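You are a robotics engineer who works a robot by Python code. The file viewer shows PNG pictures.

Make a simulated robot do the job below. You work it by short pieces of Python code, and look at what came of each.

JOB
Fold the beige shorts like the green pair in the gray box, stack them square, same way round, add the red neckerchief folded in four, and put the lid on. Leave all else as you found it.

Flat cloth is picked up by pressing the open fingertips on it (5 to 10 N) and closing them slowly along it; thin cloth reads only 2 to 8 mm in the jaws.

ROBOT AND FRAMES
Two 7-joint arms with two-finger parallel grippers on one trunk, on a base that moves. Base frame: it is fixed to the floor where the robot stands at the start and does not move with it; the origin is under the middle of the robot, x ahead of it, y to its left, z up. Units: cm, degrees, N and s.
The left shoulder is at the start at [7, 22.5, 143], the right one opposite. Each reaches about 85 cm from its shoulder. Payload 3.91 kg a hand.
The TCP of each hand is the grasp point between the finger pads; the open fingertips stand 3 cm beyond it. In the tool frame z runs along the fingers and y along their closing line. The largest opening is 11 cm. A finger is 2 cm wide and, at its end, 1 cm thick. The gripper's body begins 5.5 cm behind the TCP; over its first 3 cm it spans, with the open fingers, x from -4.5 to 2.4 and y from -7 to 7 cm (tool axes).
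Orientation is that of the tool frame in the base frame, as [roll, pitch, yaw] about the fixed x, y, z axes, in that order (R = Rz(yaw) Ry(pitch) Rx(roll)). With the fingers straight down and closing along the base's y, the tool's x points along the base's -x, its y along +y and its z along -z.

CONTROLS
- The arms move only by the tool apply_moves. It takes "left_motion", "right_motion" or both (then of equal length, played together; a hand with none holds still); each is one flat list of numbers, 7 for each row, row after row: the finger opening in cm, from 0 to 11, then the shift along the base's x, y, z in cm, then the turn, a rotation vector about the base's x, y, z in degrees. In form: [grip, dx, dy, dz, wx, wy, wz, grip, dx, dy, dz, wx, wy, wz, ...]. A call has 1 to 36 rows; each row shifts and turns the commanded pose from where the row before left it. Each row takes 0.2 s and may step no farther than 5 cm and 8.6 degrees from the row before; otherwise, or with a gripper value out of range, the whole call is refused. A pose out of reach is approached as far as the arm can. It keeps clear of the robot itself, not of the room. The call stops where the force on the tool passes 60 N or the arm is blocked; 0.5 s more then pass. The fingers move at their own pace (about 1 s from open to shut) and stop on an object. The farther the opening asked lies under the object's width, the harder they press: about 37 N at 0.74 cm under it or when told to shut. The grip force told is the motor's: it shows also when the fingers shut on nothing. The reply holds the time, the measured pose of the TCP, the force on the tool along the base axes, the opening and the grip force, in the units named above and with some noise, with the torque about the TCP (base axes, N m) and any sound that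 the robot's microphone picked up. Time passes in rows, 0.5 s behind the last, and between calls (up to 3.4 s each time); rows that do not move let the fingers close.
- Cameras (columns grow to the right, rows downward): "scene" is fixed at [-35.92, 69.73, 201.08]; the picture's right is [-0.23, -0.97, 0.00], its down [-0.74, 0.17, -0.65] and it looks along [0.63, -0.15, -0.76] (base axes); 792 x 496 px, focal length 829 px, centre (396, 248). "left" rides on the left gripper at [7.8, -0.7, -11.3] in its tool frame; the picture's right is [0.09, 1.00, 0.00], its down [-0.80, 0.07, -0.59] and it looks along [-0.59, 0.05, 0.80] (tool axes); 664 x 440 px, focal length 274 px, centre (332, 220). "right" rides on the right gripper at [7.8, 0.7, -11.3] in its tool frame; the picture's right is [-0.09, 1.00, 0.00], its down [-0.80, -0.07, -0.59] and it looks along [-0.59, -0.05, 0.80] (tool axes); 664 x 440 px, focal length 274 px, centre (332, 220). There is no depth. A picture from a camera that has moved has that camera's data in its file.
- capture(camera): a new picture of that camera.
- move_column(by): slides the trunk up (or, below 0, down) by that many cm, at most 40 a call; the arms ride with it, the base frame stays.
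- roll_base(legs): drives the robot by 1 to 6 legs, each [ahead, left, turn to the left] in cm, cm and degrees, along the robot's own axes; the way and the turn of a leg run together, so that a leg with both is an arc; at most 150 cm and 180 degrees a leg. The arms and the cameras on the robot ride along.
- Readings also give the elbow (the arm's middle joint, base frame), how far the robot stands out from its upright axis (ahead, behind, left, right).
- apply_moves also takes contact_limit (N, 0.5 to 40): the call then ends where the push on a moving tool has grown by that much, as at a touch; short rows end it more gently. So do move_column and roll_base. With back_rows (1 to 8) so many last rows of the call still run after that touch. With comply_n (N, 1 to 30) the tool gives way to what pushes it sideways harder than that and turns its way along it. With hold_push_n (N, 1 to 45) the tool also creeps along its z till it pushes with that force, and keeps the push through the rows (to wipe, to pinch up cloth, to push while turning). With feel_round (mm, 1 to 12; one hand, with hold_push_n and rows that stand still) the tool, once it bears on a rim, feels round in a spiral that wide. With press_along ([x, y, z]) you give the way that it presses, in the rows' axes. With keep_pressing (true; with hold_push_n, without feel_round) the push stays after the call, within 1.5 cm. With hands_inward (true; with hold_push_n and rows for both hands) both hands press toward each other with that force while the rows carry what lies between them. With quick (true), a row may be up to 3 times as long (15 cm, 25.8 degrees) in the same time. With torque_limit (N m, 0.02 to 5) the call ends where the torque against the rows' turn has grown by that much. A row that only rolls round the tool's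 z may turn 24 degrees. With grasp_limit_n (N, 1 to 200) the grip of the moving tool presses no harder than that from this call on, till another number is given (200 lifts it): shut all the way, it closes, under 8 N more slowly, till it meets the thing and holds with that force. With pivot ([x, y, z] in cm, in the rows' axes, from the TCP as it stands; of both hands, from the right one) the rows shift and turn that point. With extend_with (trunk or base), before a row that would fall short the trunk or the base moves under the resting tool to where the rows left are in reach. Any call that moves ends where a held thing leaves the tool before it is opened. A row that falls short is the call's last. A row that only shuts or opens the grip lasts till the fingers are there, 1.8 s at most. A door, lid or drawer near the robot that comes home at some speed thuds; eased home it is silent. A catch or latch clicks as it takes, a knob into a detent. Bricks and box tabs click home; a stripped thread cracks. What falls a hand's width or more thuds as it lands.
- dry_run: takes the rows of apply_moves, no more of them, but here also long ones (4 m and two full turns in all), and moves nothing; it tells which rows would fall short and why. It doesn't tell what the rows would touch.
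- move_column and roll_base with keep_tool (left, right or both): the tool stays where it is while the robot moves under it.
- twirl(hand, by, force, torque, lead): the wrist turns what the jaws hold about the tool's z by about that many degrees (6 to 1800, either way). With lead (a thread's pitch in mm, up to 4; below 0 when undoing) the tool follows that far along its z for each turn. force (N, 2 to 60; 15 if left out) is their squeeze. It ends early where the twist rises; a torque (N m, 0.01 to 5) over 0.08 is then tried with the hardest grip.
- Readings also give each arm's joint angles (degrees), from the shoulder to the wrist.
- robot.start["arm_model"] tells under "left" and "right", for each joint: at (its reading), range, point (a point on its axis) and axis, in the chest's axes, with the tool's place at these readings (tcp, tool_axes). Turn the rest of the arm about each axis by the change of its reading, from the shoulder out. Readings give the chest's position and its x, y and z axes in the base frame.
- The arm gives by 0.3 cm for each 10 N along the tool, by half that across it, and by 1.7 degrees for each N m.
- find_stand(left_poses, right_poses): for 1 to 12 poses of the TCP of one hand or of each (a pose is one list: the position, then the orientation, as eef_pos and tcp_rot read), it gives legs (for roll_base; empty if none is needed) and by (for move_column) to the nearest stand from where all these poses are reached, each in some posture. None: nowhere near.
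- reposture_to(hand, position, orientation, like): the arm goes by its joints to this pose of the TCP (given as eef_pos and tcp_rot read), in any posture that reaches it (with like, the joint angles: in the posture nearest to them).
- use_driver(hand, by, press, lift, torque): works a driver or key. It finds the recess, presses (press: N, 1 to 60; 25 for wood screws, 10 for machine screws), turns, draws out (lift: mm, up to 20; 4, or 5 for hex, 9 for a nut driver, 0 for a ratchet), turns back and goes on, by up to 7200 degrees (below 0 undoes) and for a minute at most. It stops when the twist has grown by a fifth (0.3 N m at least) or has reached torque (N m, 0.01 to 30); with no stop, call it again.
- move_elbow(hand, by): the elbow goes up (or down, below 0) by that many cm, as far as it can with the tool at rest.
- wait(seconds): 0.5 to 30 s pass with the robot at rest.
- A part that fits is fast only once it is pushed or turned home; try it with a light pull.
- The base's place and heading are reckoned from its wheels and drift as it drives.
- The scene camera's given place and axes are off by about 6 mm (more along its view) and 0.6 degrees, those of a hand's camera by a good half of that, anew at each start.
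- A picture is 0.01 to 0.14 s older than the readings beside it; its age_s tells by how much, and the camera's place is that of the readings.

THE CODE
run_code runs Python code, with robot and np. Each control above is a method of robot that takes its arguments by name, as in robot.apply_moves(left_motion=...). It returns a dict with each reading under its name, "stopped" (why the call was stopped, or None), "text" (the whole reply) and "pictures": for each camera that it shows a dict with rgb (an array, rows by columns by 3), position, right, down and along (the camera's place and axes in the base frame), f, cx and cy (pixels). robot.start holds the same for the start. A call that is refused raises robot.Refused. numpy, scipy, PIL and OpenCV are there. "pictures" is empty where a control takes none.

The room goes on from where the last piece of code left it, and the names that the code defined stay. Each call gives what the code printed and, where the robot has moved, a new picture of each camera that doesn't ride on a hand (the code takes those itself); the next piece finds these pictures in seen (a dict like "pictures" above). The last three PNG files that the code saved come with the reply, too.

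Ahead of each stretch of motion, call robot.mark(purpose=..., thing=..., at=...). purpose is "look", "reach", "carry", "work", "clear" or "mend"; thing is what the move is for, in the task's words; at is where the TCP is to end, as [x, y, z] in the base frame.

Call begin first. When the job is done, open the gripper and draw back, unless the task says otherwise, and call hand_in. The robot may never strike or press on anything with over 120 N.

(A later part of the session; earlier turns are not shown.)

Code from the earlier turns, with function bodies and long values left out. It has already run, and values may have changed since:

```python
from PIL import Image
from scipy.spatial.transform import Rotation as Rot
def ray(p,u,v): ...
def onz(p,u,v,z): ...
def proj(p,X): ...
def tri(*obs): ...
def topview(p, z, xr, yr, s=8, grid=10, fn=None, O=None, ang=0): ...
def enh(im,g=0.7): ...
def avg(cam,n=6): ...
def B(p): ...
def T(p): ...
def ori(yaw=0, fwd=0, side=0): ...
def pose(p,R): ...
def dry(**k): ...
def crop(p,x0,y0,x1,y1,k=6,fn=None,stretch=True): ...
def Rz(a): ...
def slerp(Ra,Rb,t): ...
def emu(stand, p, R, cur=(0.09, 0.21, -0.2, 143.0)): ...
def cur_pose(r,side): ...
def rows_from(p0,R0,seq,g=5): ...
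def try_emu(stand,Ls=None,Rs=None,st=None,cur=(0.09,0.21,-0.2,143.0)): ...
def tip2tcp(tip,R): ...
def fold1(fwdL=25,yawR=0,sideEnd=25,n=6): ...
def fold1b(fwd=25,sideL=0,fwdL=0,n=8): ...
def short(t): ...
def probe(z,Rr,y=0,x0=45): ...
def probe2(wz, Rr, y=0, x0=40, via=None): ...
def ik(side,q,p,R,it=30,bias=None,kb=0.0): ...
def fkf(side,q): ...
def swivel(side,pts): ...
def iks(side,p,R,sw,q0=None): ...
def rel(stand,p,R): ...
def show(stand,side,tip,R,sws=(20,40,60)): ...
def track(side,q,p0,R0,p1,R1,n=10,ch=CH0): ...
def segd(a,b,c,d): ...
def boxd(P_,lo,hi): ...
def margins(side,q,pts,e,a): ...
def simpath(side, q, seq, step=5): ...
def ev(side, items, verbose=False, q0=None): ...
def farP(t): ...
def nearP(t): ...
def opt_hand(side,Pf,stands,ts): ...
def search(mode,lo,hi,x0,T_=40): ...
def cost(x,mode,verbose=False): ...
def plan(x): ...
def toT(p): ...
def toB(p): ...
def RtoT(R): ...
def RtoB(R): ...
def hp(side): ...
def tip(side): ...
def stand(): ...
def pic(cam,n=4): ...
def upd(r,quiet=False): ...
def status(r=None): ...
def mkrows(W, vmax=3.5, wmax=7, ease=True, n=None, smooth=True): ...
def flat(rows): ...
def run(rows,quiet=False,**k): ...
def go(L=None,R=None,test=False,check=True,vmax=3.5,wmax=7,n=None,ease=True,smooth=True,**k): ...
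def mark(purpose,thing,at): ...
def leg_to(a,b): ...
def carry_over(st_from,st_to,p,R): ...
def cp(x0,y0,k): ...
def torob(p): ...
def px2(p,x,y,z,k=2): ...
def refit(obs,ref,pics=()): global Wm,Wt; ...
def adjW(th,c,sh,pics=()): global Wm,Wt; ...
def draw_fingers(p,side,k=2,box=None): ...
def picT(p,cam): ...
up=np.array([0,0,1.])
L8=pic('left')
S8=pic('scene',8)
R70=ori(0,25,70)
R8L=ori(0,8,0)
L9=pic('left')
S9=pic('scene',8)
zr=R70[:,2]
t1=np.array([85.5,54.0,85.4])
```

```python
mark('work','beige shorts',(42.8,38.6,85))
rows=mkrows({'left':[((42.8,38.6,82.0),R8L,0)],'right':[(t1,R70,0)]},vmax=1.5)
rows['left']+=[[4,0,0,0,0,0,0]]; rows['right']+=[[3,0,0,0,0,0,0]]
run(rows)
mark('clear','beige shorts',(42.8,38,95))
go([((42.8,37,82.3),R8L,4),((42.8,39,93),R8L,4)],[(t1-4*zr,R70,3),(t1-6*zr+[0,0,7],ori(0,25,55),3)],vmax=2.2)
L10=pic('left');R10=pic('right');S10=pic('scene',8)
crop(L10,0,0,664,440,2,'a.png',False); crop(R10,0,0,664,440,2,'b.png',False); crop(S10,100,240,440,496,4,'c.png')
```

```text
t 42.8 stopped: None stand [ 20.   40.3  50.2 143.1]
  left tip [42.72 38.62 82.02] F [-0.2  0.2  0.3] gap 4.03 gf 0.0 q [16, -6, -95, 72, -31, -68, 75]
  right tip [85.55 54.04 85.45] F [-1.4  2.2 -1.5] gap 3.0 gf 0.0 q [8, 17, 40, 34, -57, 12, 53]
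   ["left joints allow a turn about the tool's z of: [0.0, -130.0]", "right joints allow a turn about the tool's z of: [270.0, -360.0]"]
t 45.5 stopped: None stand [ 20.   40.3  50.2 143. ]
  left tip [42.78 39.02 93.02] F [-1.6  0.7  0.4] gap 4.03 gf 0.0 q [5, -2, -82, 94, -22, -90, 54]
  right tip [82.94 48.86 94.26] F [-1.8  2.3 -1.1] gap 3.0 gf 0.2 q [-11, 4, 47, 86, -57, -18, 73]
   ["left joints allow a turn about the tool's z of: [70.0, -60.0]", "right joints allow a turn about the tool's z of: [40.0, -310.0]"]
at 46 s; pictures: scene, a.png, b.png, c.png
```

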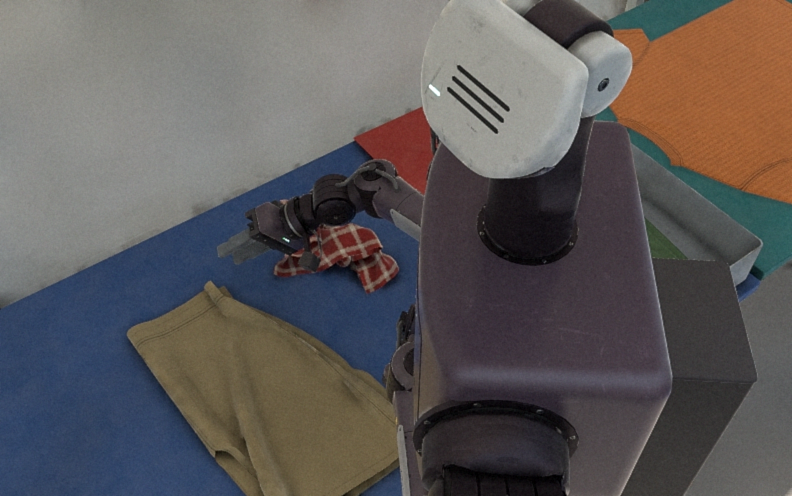

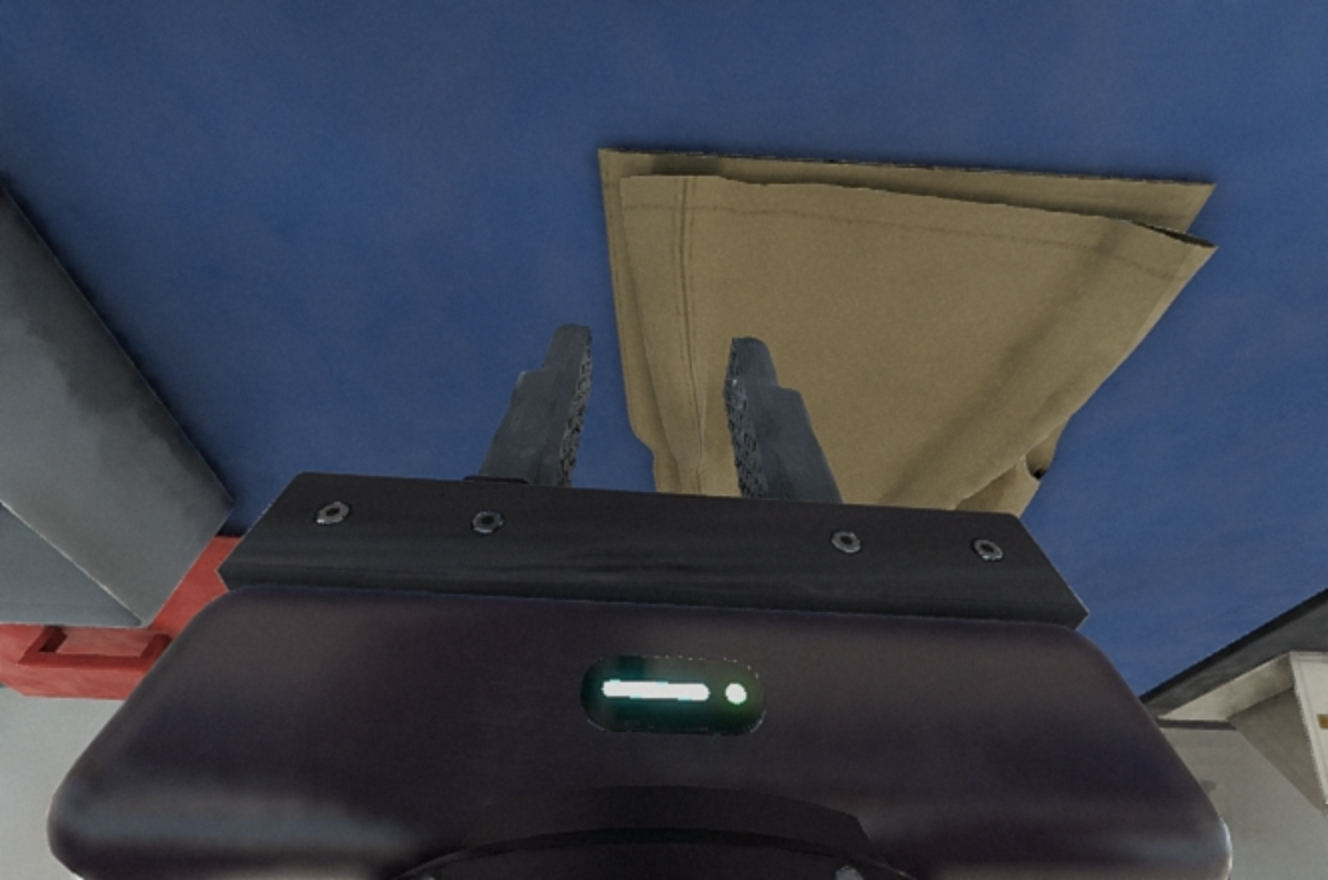

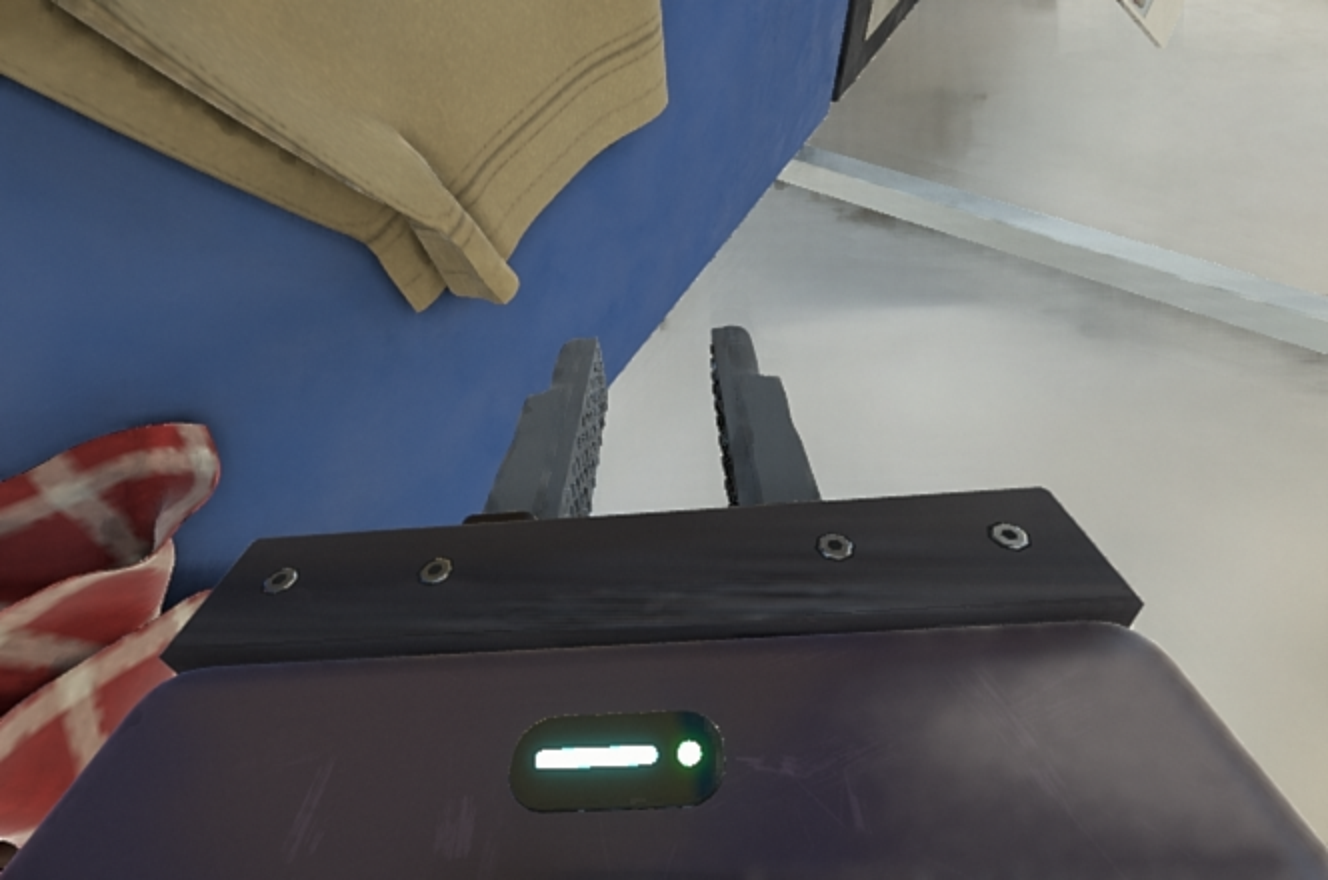

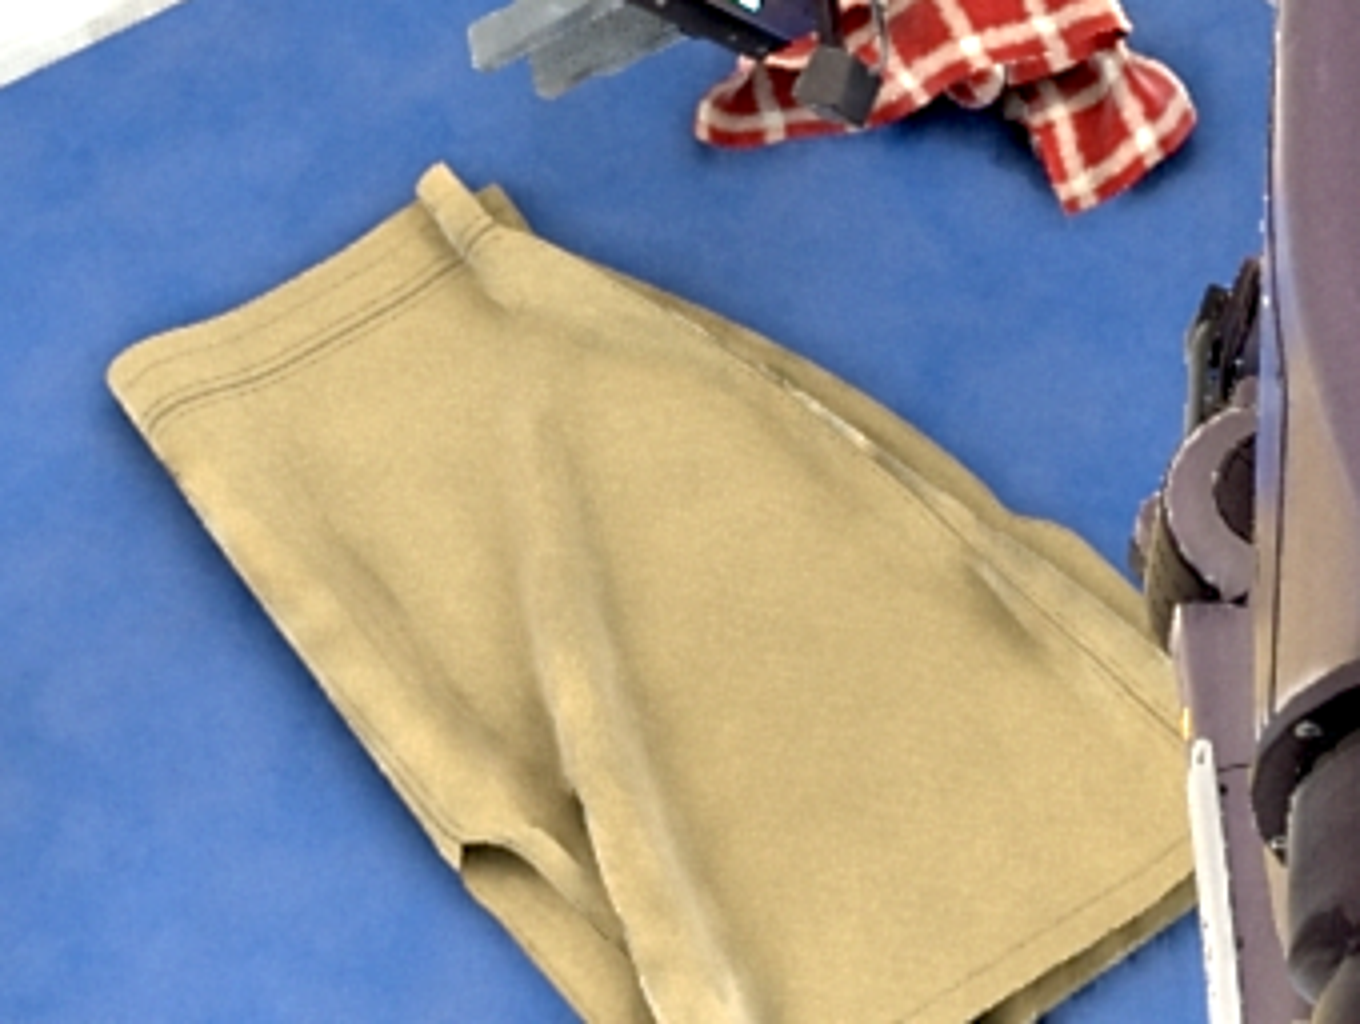

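```python
Image.fromarray(enh(np.hstack([topview(L10,81.2,(33,95),(28,78),s=14,grid=5),topview(S10,81.2,(33,95),(28,78),s=14,grid=5)]))).save('c.png')
crop(L10,290,60,630,270,4,'a.png');crop(R10,0,0,350,170,4,'b.png')
```

```text
at 46 s; pictures: c.png, a.png, b.png
```

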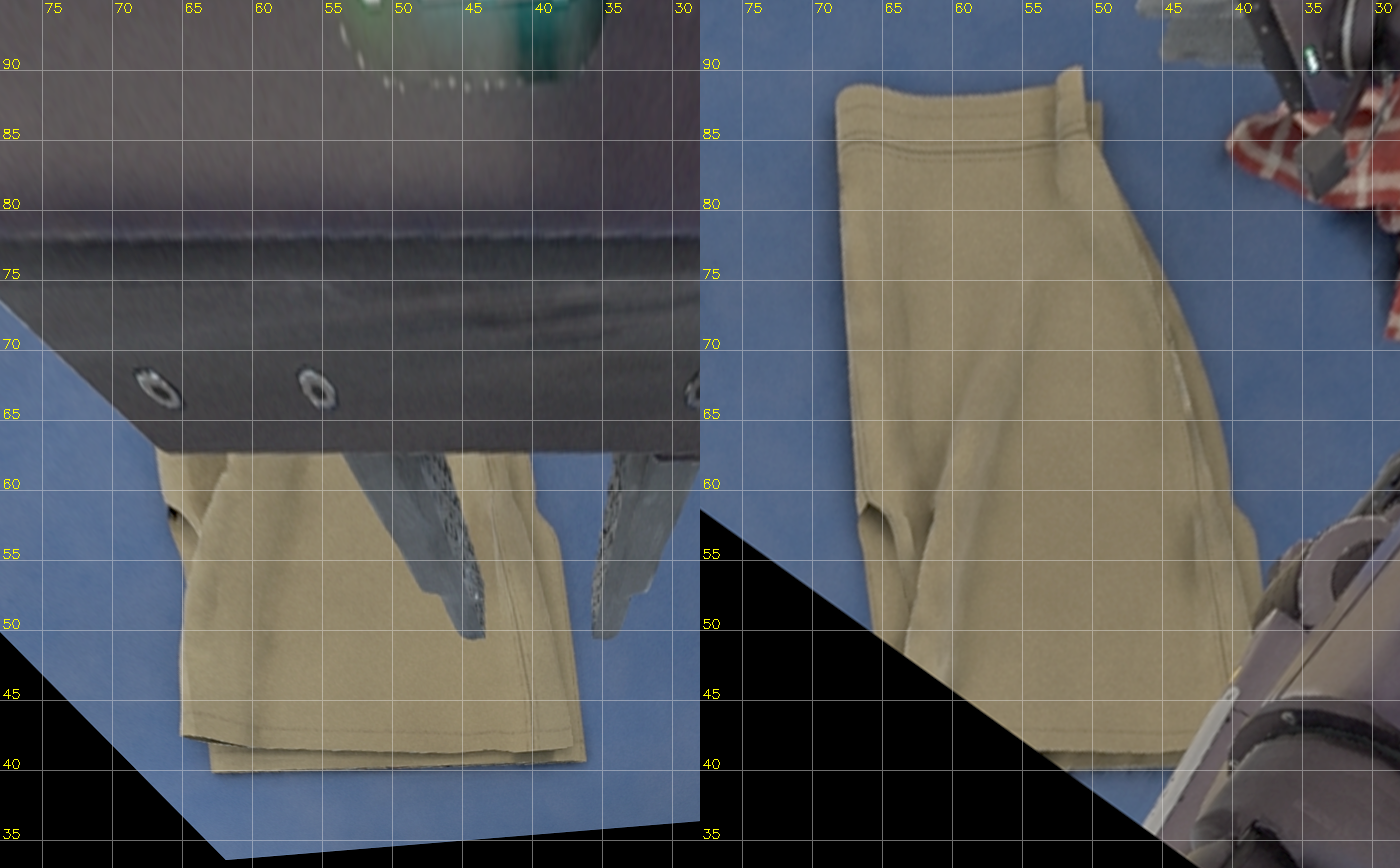

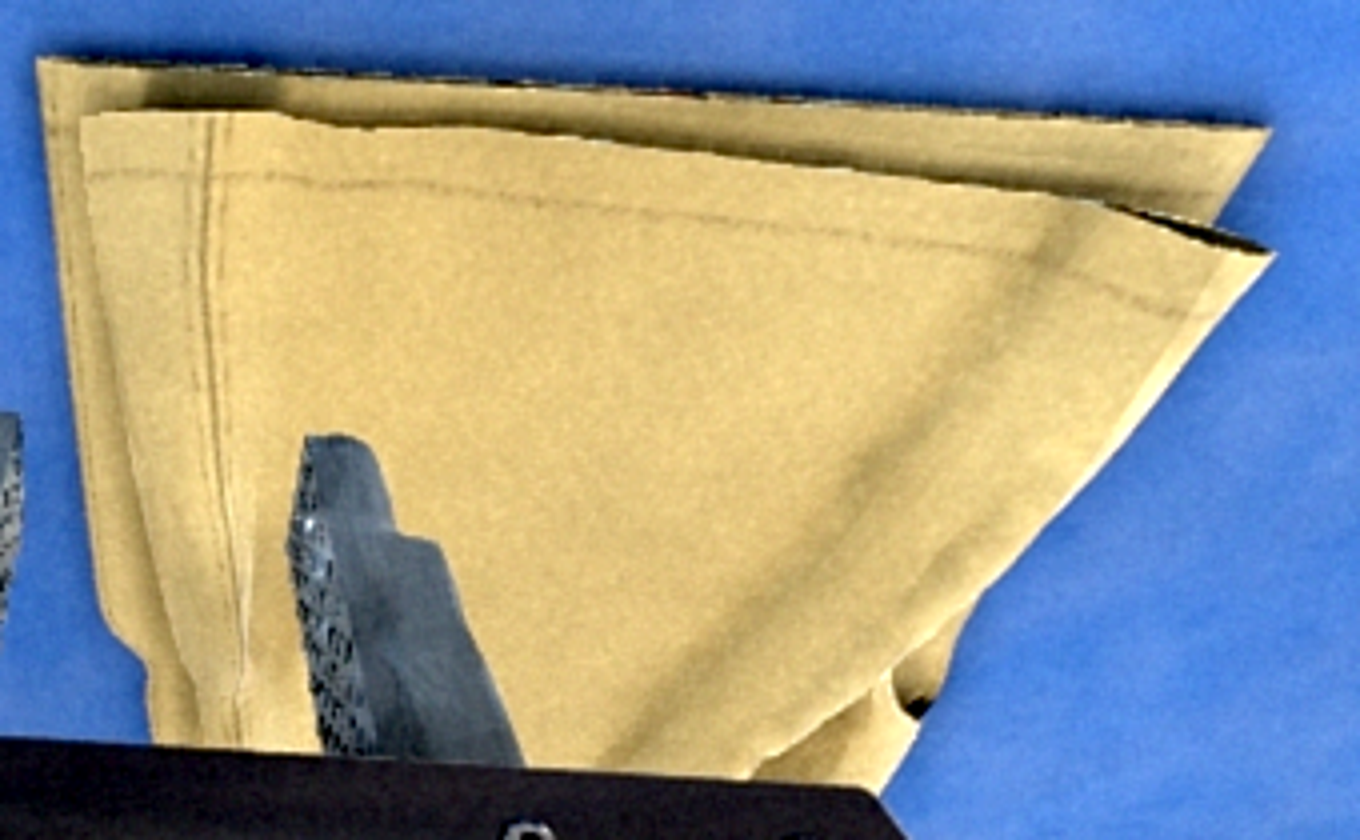

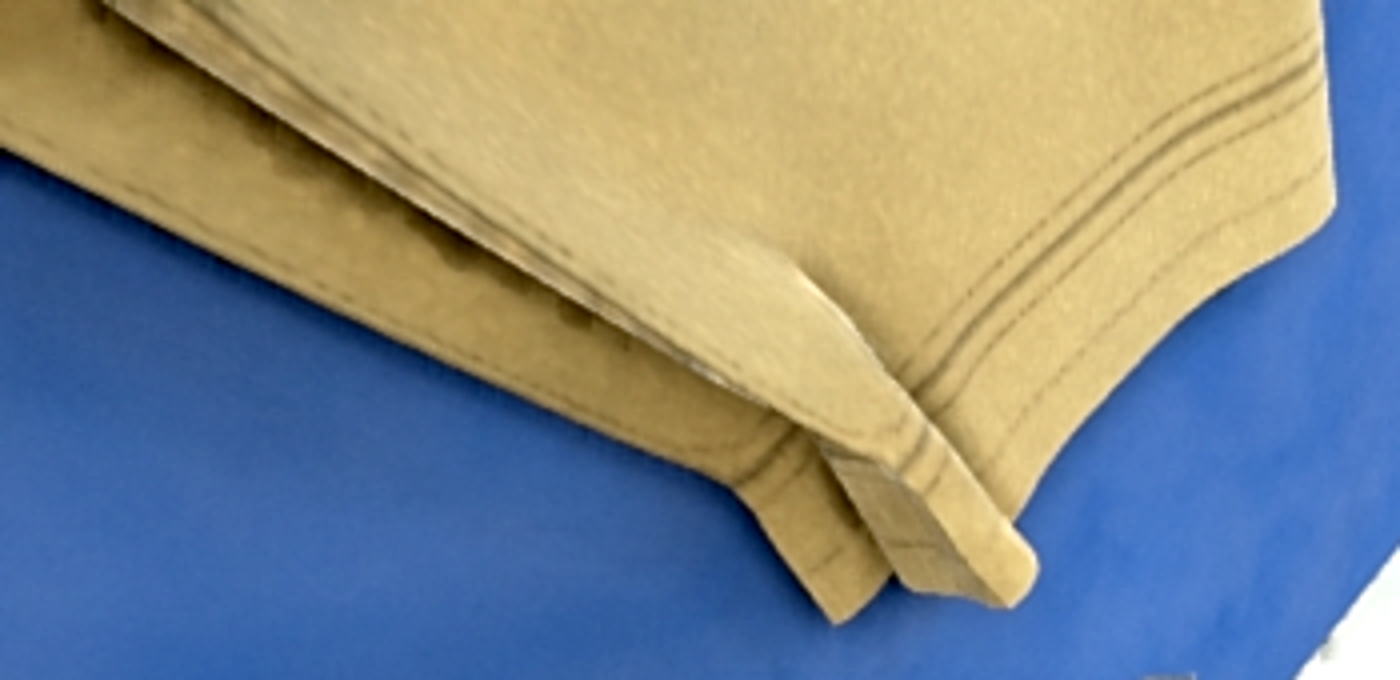

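```python
C=(13.5,54,2,143)
RLc=ori(-88,0,0); RRc=ori(92,0,0)
cl=np.array([61.0,63.5,80.6]); cr=np.array([61.7,44.5,80.6])
pL,RL=carry_over(C,stand(),cl+12*up,RLc); pR,RR=carry_over(C,stand(),cr+12*up,RRc)
print(pL,pR)
go([(pL,RL,5.5)],[(pR,RR,5.5)],test=True,wmax=8.2)
# emulate later phases with my model
D=(5,-10.4,0,143)
def lam(v,yaw):
    o=lambda t:Rot.from_euler('y',-t,degrees=True).as_matrix()@ori(yaw)
    return [(C,(61,54+v,92),o(0)),(C,(61,54+v,80.6),o(0)),(C,(61,54+v,95),o(15)),(C,(66,54+v,118),o(55)),(D,(66,-10.4+v,112),o(50)),(D,(58.3,-10.4+v,100.6),o(35)),(D,(48,-10.4+v,92),o(20)),(D,(39.7,-10.4+v,84),o(10)),(D,(39.7,-10.4+v,95),o(10))]
ev('left',lam(9.5,-90),True,np.array([10,0,-20,80,0,-80,70.]));ev('right',lam(-9.5,90),True,np.array([10,0,-20,80,0,-80,-70.]));
```

```text
[44.54563623 82.04243176 92.65      ] [59.18316272 69.90847864 92.65      ]
DRY 22 rows: every row is in reach
l [ 48.   8. -48.] [ 19.  -5.  -8.  71. -74. -92.  -9.] q2 4.5 elb [ 18.  20. -27.]
l [ 48.   8. -59.] [ 27.   6. -37.  51. -47. -62. -17.] q2 16.7 elb [ 21.  24. -26.]
l [ 47.   8. -45.] [ 14.  10. -25.  91. -66. -79.  -1.] q5 14.4 elb [ 16.  27. -28.]
l [ 50.   8. -23.] [ 36.  39. -52. 125. -42. -79.  12.] q4 16.8 elb [ 22.  40. -19.]
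l [ 58.  10. -29.] [ 47.  37. -62. 105. -35. -66.  10.] err 20 elb [ 25.  39. -16.]
l [ 51.  10. -40.] [ 35.  35. -60. 102. -43. -64.  15.] err 20 elb [ 22.  38. -20.]
l [ 42.  10. -48.] [ 24.  33. -57. 101. -54. -64.  22.] err 20 elb [ 18.  37. -23.]
l [ 34.  10. -56.] [ 18.  33. -64.  95. -47. -59.  19.] err 20 elb [ 16.  37. -24.]
l [ 34.  10. -45.] [ 24.  30. -53. 109. -84. -61.  59.] err -132.0 elb [ 19.  36. -24.]
r [ 47. -11. -48.] [  7.  -2. -16.  87.  -1. -94. -71.] q2 4.7 elb [ 12. -21. -29.]
r [ 47. -11. -59.] [ 10.  -3. -16.  64.  -1. -75. -71.] q2 5.0 elb [ 14. -21. -29.]
r [ 46. -11. -45.] [ -0.   7. -24. 101.   4. -85. -67.] q2 12.0 elb [  8. -26. -30.]
r [ 49. -11. -23.] [ 32.  45. -62. 129.  20. -81. -38.] q4 12.8 elb [ 19. -43. -19.]
r [ 58.  -9. -29.] [ 22.  24. -42. 106.   9. -70. -51.] err 20 elb [ 18. -34. -25.]
r [ 51.  -9. -40.] [  9.  21. -38. 105.   4. -72. -51.] err 20 elb [ 13. -32. -28.]
r [ 42.  -9. -48.] [ -4.  18. -35. 105.  -0. -75. -51.] err 20 elb [  6. -31. -29.]
r [ 34.  -9. -56.] [-12.  17. -35.  99.  -2. -71. -50.] q2 13.8 elb [  2. -30. -29.]
r [ 34.  -9. -45.] [-15.  16. -30. 118.  -4. -89. -52.] q2 11.5 elb [  1. -30. -29.]
at 46 s; pictures: scene
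```

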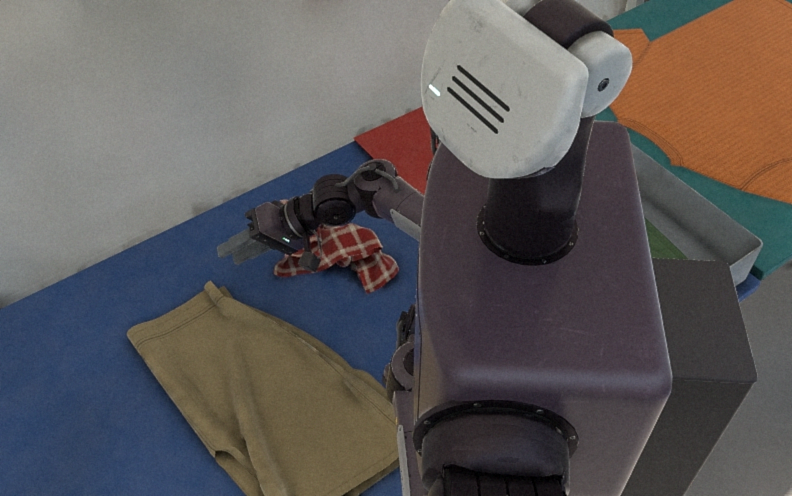

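```python
mark('reach','beige shorts',pL+3*up)
go([(pL,RL,5.5)],[(pR,RR,5.5)],wmax=8.2)
lg=leg_to(stand(),C);print(lg)
mark('reach','beige shorts',cl+15*up)
upd(robot.roll_base(legs=[lg]))
L11=pic('left');R11=pic('right')
crop(L11,0,0,664,440,2,'a.png',False); crop(R11,0,0,664,440,2,'b.png',False)
Image.fromarray(enh(np.hstack([topview(L11,81.2,(33,95),(28,78),s=14,grid=5),topview(R11,81.2,(33,95),(28,78),s=14,grid=5)]))).save('c.png')
```

```text
t 51.4 stopped: None stand [ 20.   40.3  50.2 143. ]
  left tip [44.5  81.96 92.56] F [-0.   0.8 -1.1] gap 5.52 gf 0.0 q [13, -7, -7, 79, -53, -95, -28]
  right tip [59.21 69.83 92.54] F [-0.4  0.3  0.7] gap 5.4 gf 0.1 q [48, 24, -65, 74, -82, -37, 39]
   ["left joints allow a turn about the tool's z of: [170.0, -20.0]", "right joints allow a turn about the tool's z of: [130.0, -250.0]"]
[0.21, 15.63, -48.23]
t 53.9 stopped: None stand [ 13.1  54.1   4.1 143. ]
  left tip [60.34 65.14 92.57] F [-0.2  1.1 -0.3] gap 5.52 gf 0.1 q [13, -7, -7, 79, -53, -95, -28]
  right tip [61.8  46.19 92.56] F [ 0.4 -1.4  0.2] gap 5.4 gf 0.1 q [49, 24, -65, 74, -82, -37, 39]
at 54 s; pictures: scene, a.png, b.png, c.png
```

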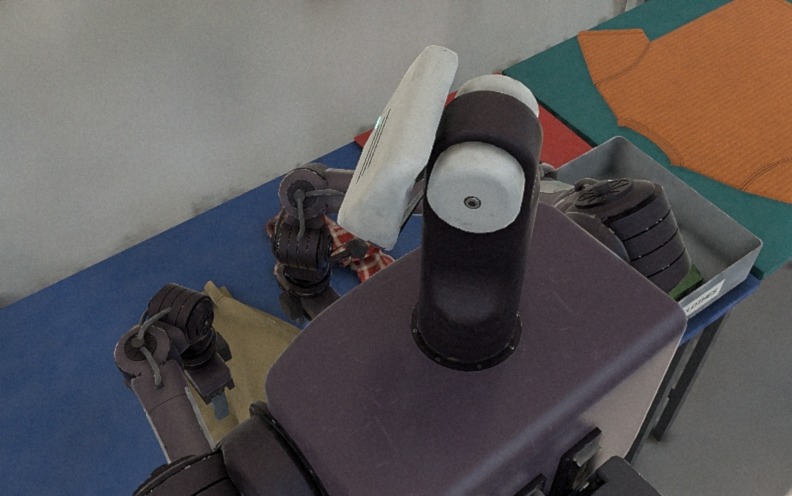

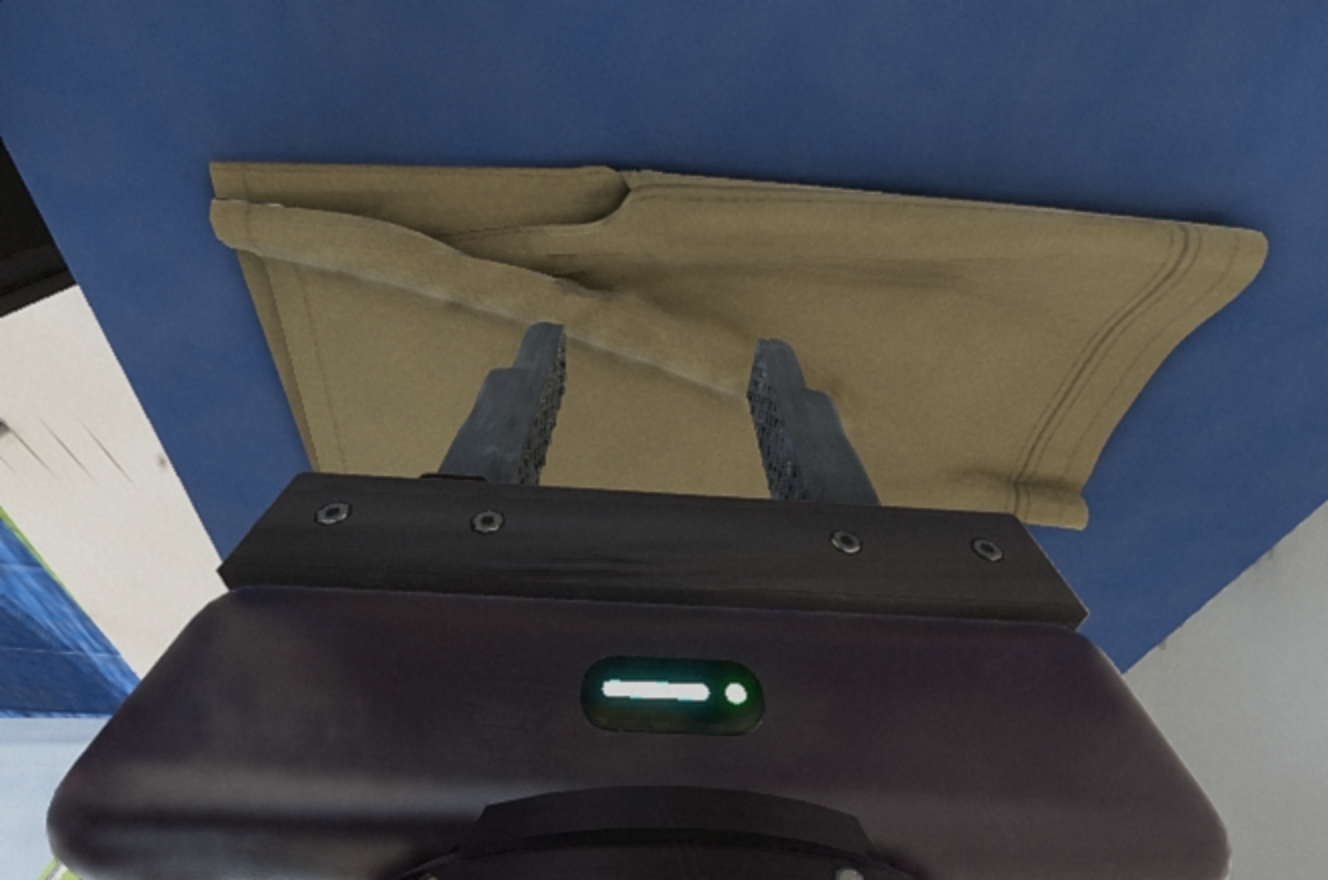

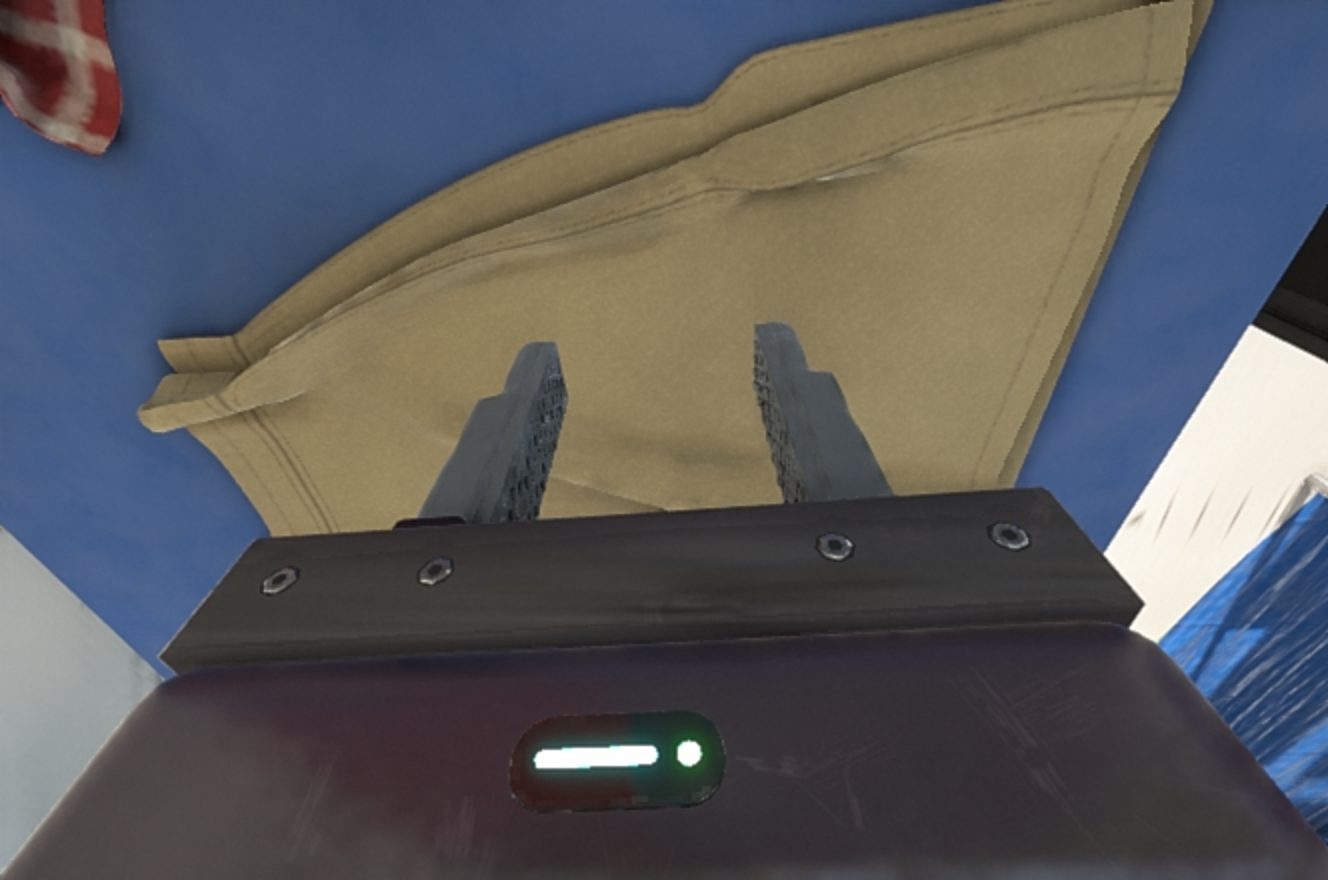

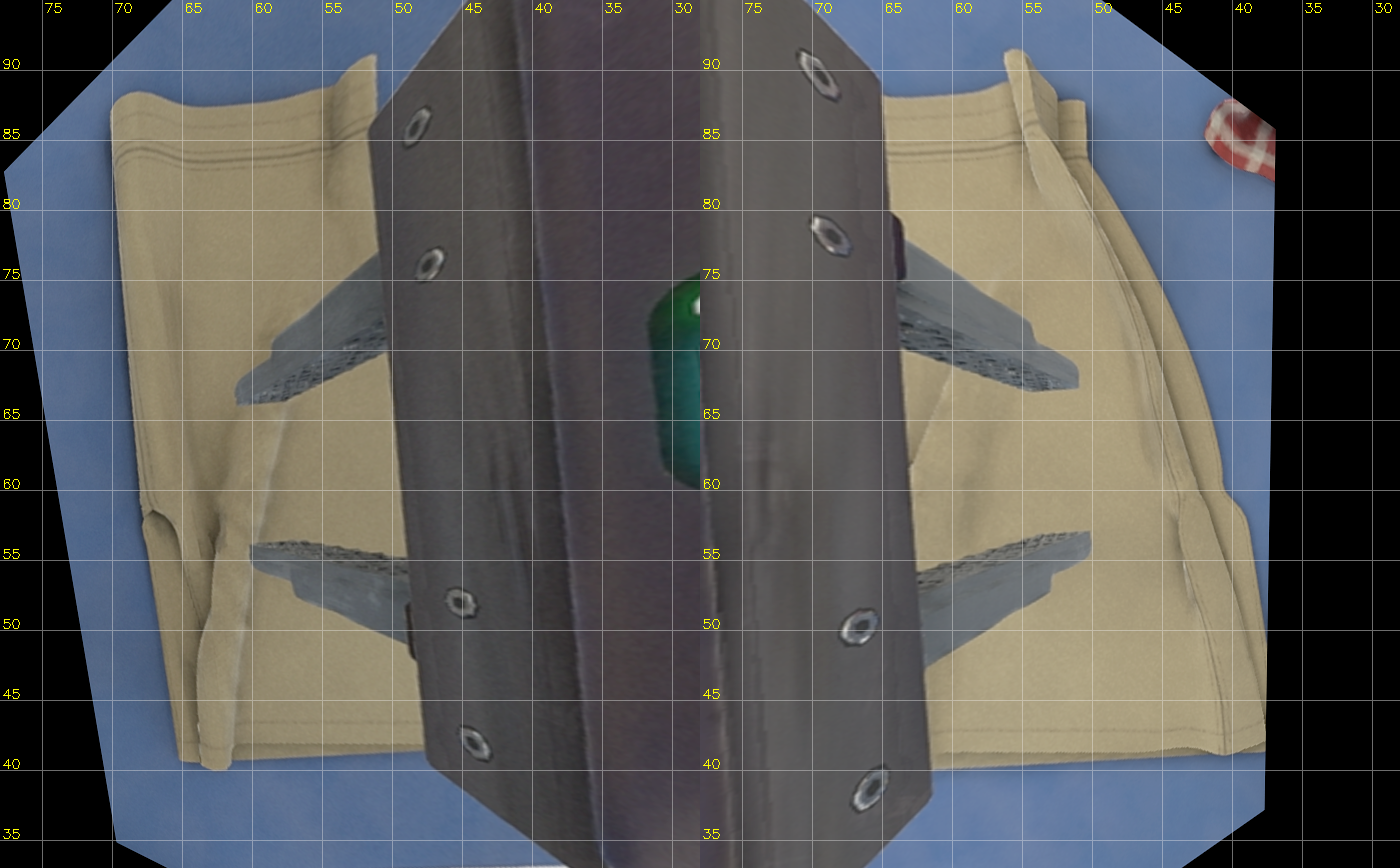

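```python
adjW(-1.0,(60,54),(0,-1.1),[L11,R11]); status()
cl=np.array([60.9,63.6,80.6]); cr=np.array([61.6,44.9,80.6])
def oT(yaw,t,h=0): return Rz(h)@Rot.from_euler('y',-t,degrees=True).as_matrix()@ori(yaw)
st=stand(); D=(5,-10.4,0,143)
def lam(c,v,yaw):
    w=[(c+3*up,oT(yaw,0,2),5.5),(c,oT(yaw,0,2),5.5),(c+[0,0,14],oT(yaw,15,2),0),(c+[4,0,37.5],oT(yaw,55,2),0)]
    for u_,z_,t in ((66,112,50),(58.3,100.6,35),(48,92,20),(39.7,84,10),(39.7,95,10)):
        p,R=carry_over(D,st,(u_,-10.4+v,z_),oT(yaw,t)); w.append((p,R,0))
    return w
go(lam(cl,9.35,-90),lam(cr,-9.35,90),test=True,vmax=4.7,wmax=8.3)
```

```text
t 53.9 stopped: None stand [ 13.1  53.8   3.1 143. ]
  left tip [60.54 64.03 92.57] F [-0.2  1.1 -0.3] gap 5.52 gf 0.1 q [13, -7, -7, 79, -53, -95, -28]
  right tip [61.66 45.06 92.56] F [ 0.4 -1.4  0.2] gap 5.4 gf 0.1 q [49, 24, -65, 74, -82, -37, 39]
DRY 31 rows: every row is in reach
at 54 s; pictures: scene
```

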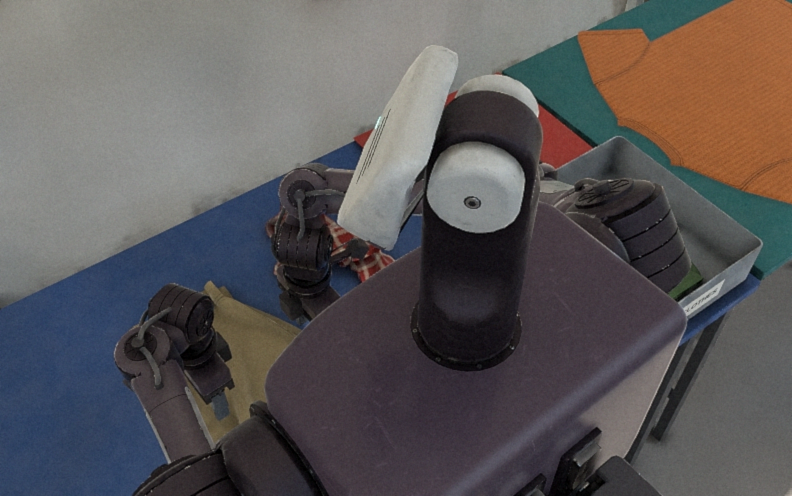

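```python
mark('reach','beige shorts',cl+3*up)
go([((cl[0],cl[1],81.0),oT(-90,0,2),5.5)],[((cr[0],cr[1],81.0),oT(90,0,2),5.5)],vmax=3)
def still(sides,g,n): return {s:[[g,0,0,0,0,0,0] for _ in range(n)] for s in sides}
rows=still(('left','right'),5.5,5)
for s in rows: rows[s][0][3]=-0.3
run(rows,hold_push_n=8,grasp_limit_n=35)
L12=pic('left');R12=pic('right')
crop(L12,130,40,530,300,3,'a.png',False); crop(R12,130,40,530,300,3,'b.png',False)
```

```text
t 56.1 stopped: None stand [ 13.1  53.8   3.2 143. ]
  left tip [60.95 63.57 81.05] F [-1.7  1.8  0.5] gap 5.52 gf 0.0 q [21, 3, -28, 56, -38, -69, -29]
  right tip [61.58 44.96 81.01] F [-0.2  0.3  0.9] gap 5.4 gf 0.1 q [45, 18, -76, 54, -60, -32, 23]
   ["left joints allow a turn about the tool's z of: [240.0, -110.0]", "right joints allow a turn about the tool's z of: [270.0, -240.0]"]
t 57.4 stopped: None stand [ 13.1  53.8   3.2 143. ]
  left tip [61.   63.58 80.44] F [-3.6  3.7  8.9] gap 5.52 gf 0.1 q [22, 3, -30, 53, -37, -68, -30]
  right tip [61.6  44.94 80.47] F [-0.5  0.2  8.9] gap 5.42 gf 0.1 q [45, 17, -76, 52, -59, -31, 22]
   ["left joints allow a turn about the tool's z of: [240.0, -100.0]", "right joints allow a turn about the tool's z of: [260.0, -240.0]"]
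at 57 s; pictures: scene, a.png, b.png
```

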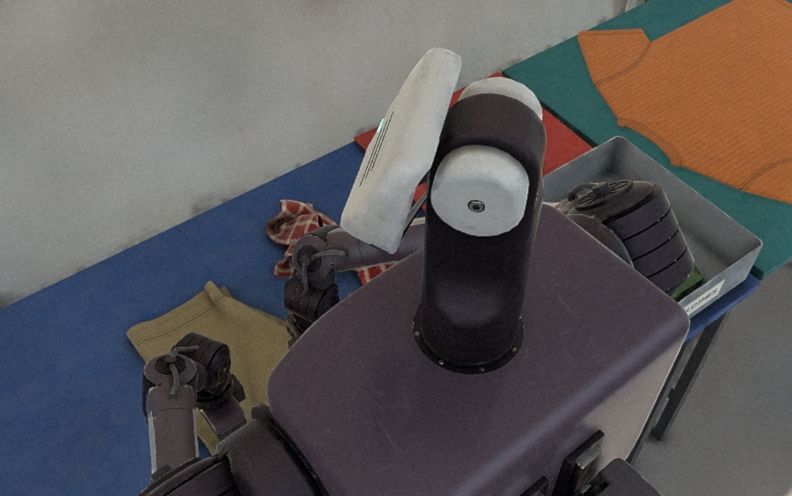

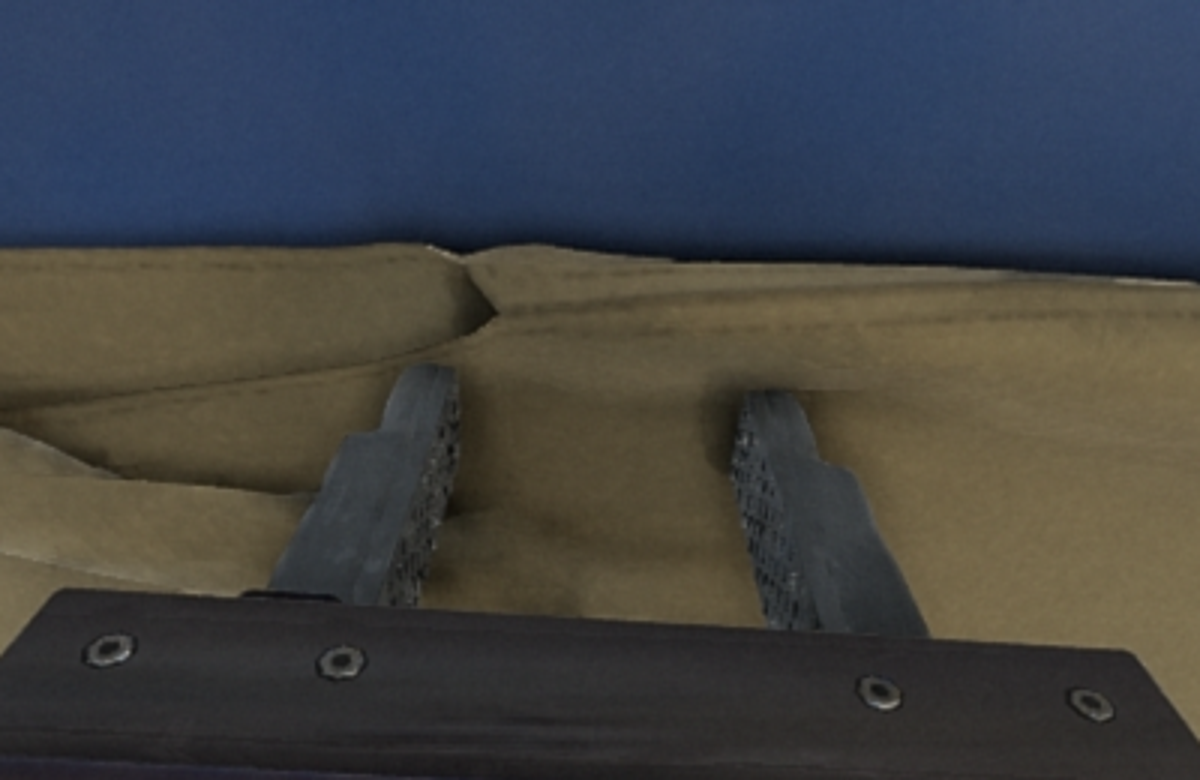

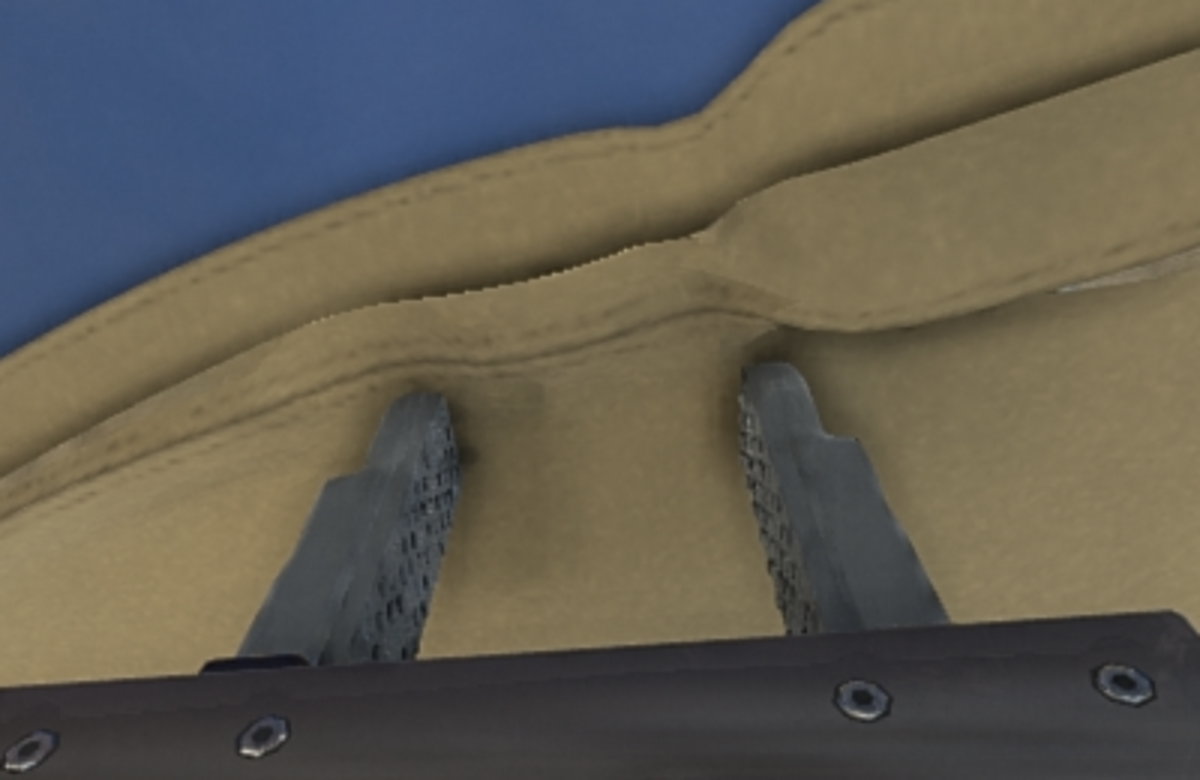

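```python
mark('work','beige shorts',cl+3*up)
gs=[4.8,4.1,3.4,2.7,2.0,0,0]
run({s:[[g,0,0,0,0,0,0] for g in gs] for s in ('left','right')},hold_push_n=8)
L12=pic('left');R12=pic('right')
crop(L12,130,40,530,300,3,'a.png',False); crop(R12,130,40,530,300,3,'b.png',False)
```

```text
t 61.5 stopped: None stand [ 13.1  53.8   3.2 143. ]
  left tip [61.07 63.47 80.57] F [-0.7  0.8  6.2] gap 0.67 gf 24.3 q [22, 3, -30, 54, -37, -68, -29]
  right tip [61.73 44.99 80.47] F [-0.4 -0.1  8.8] gap 0.48 gf 25.2 q [45, 17, -76, 52, -58, -31, 22]
   ["left joints allow a turn about the tool's z of: [240.0, -100.0]", "right joints allow a turn about the tool's z of: [260.0, -240.0]"]
at 62 s; pictures: scene, a.png, b.png
```

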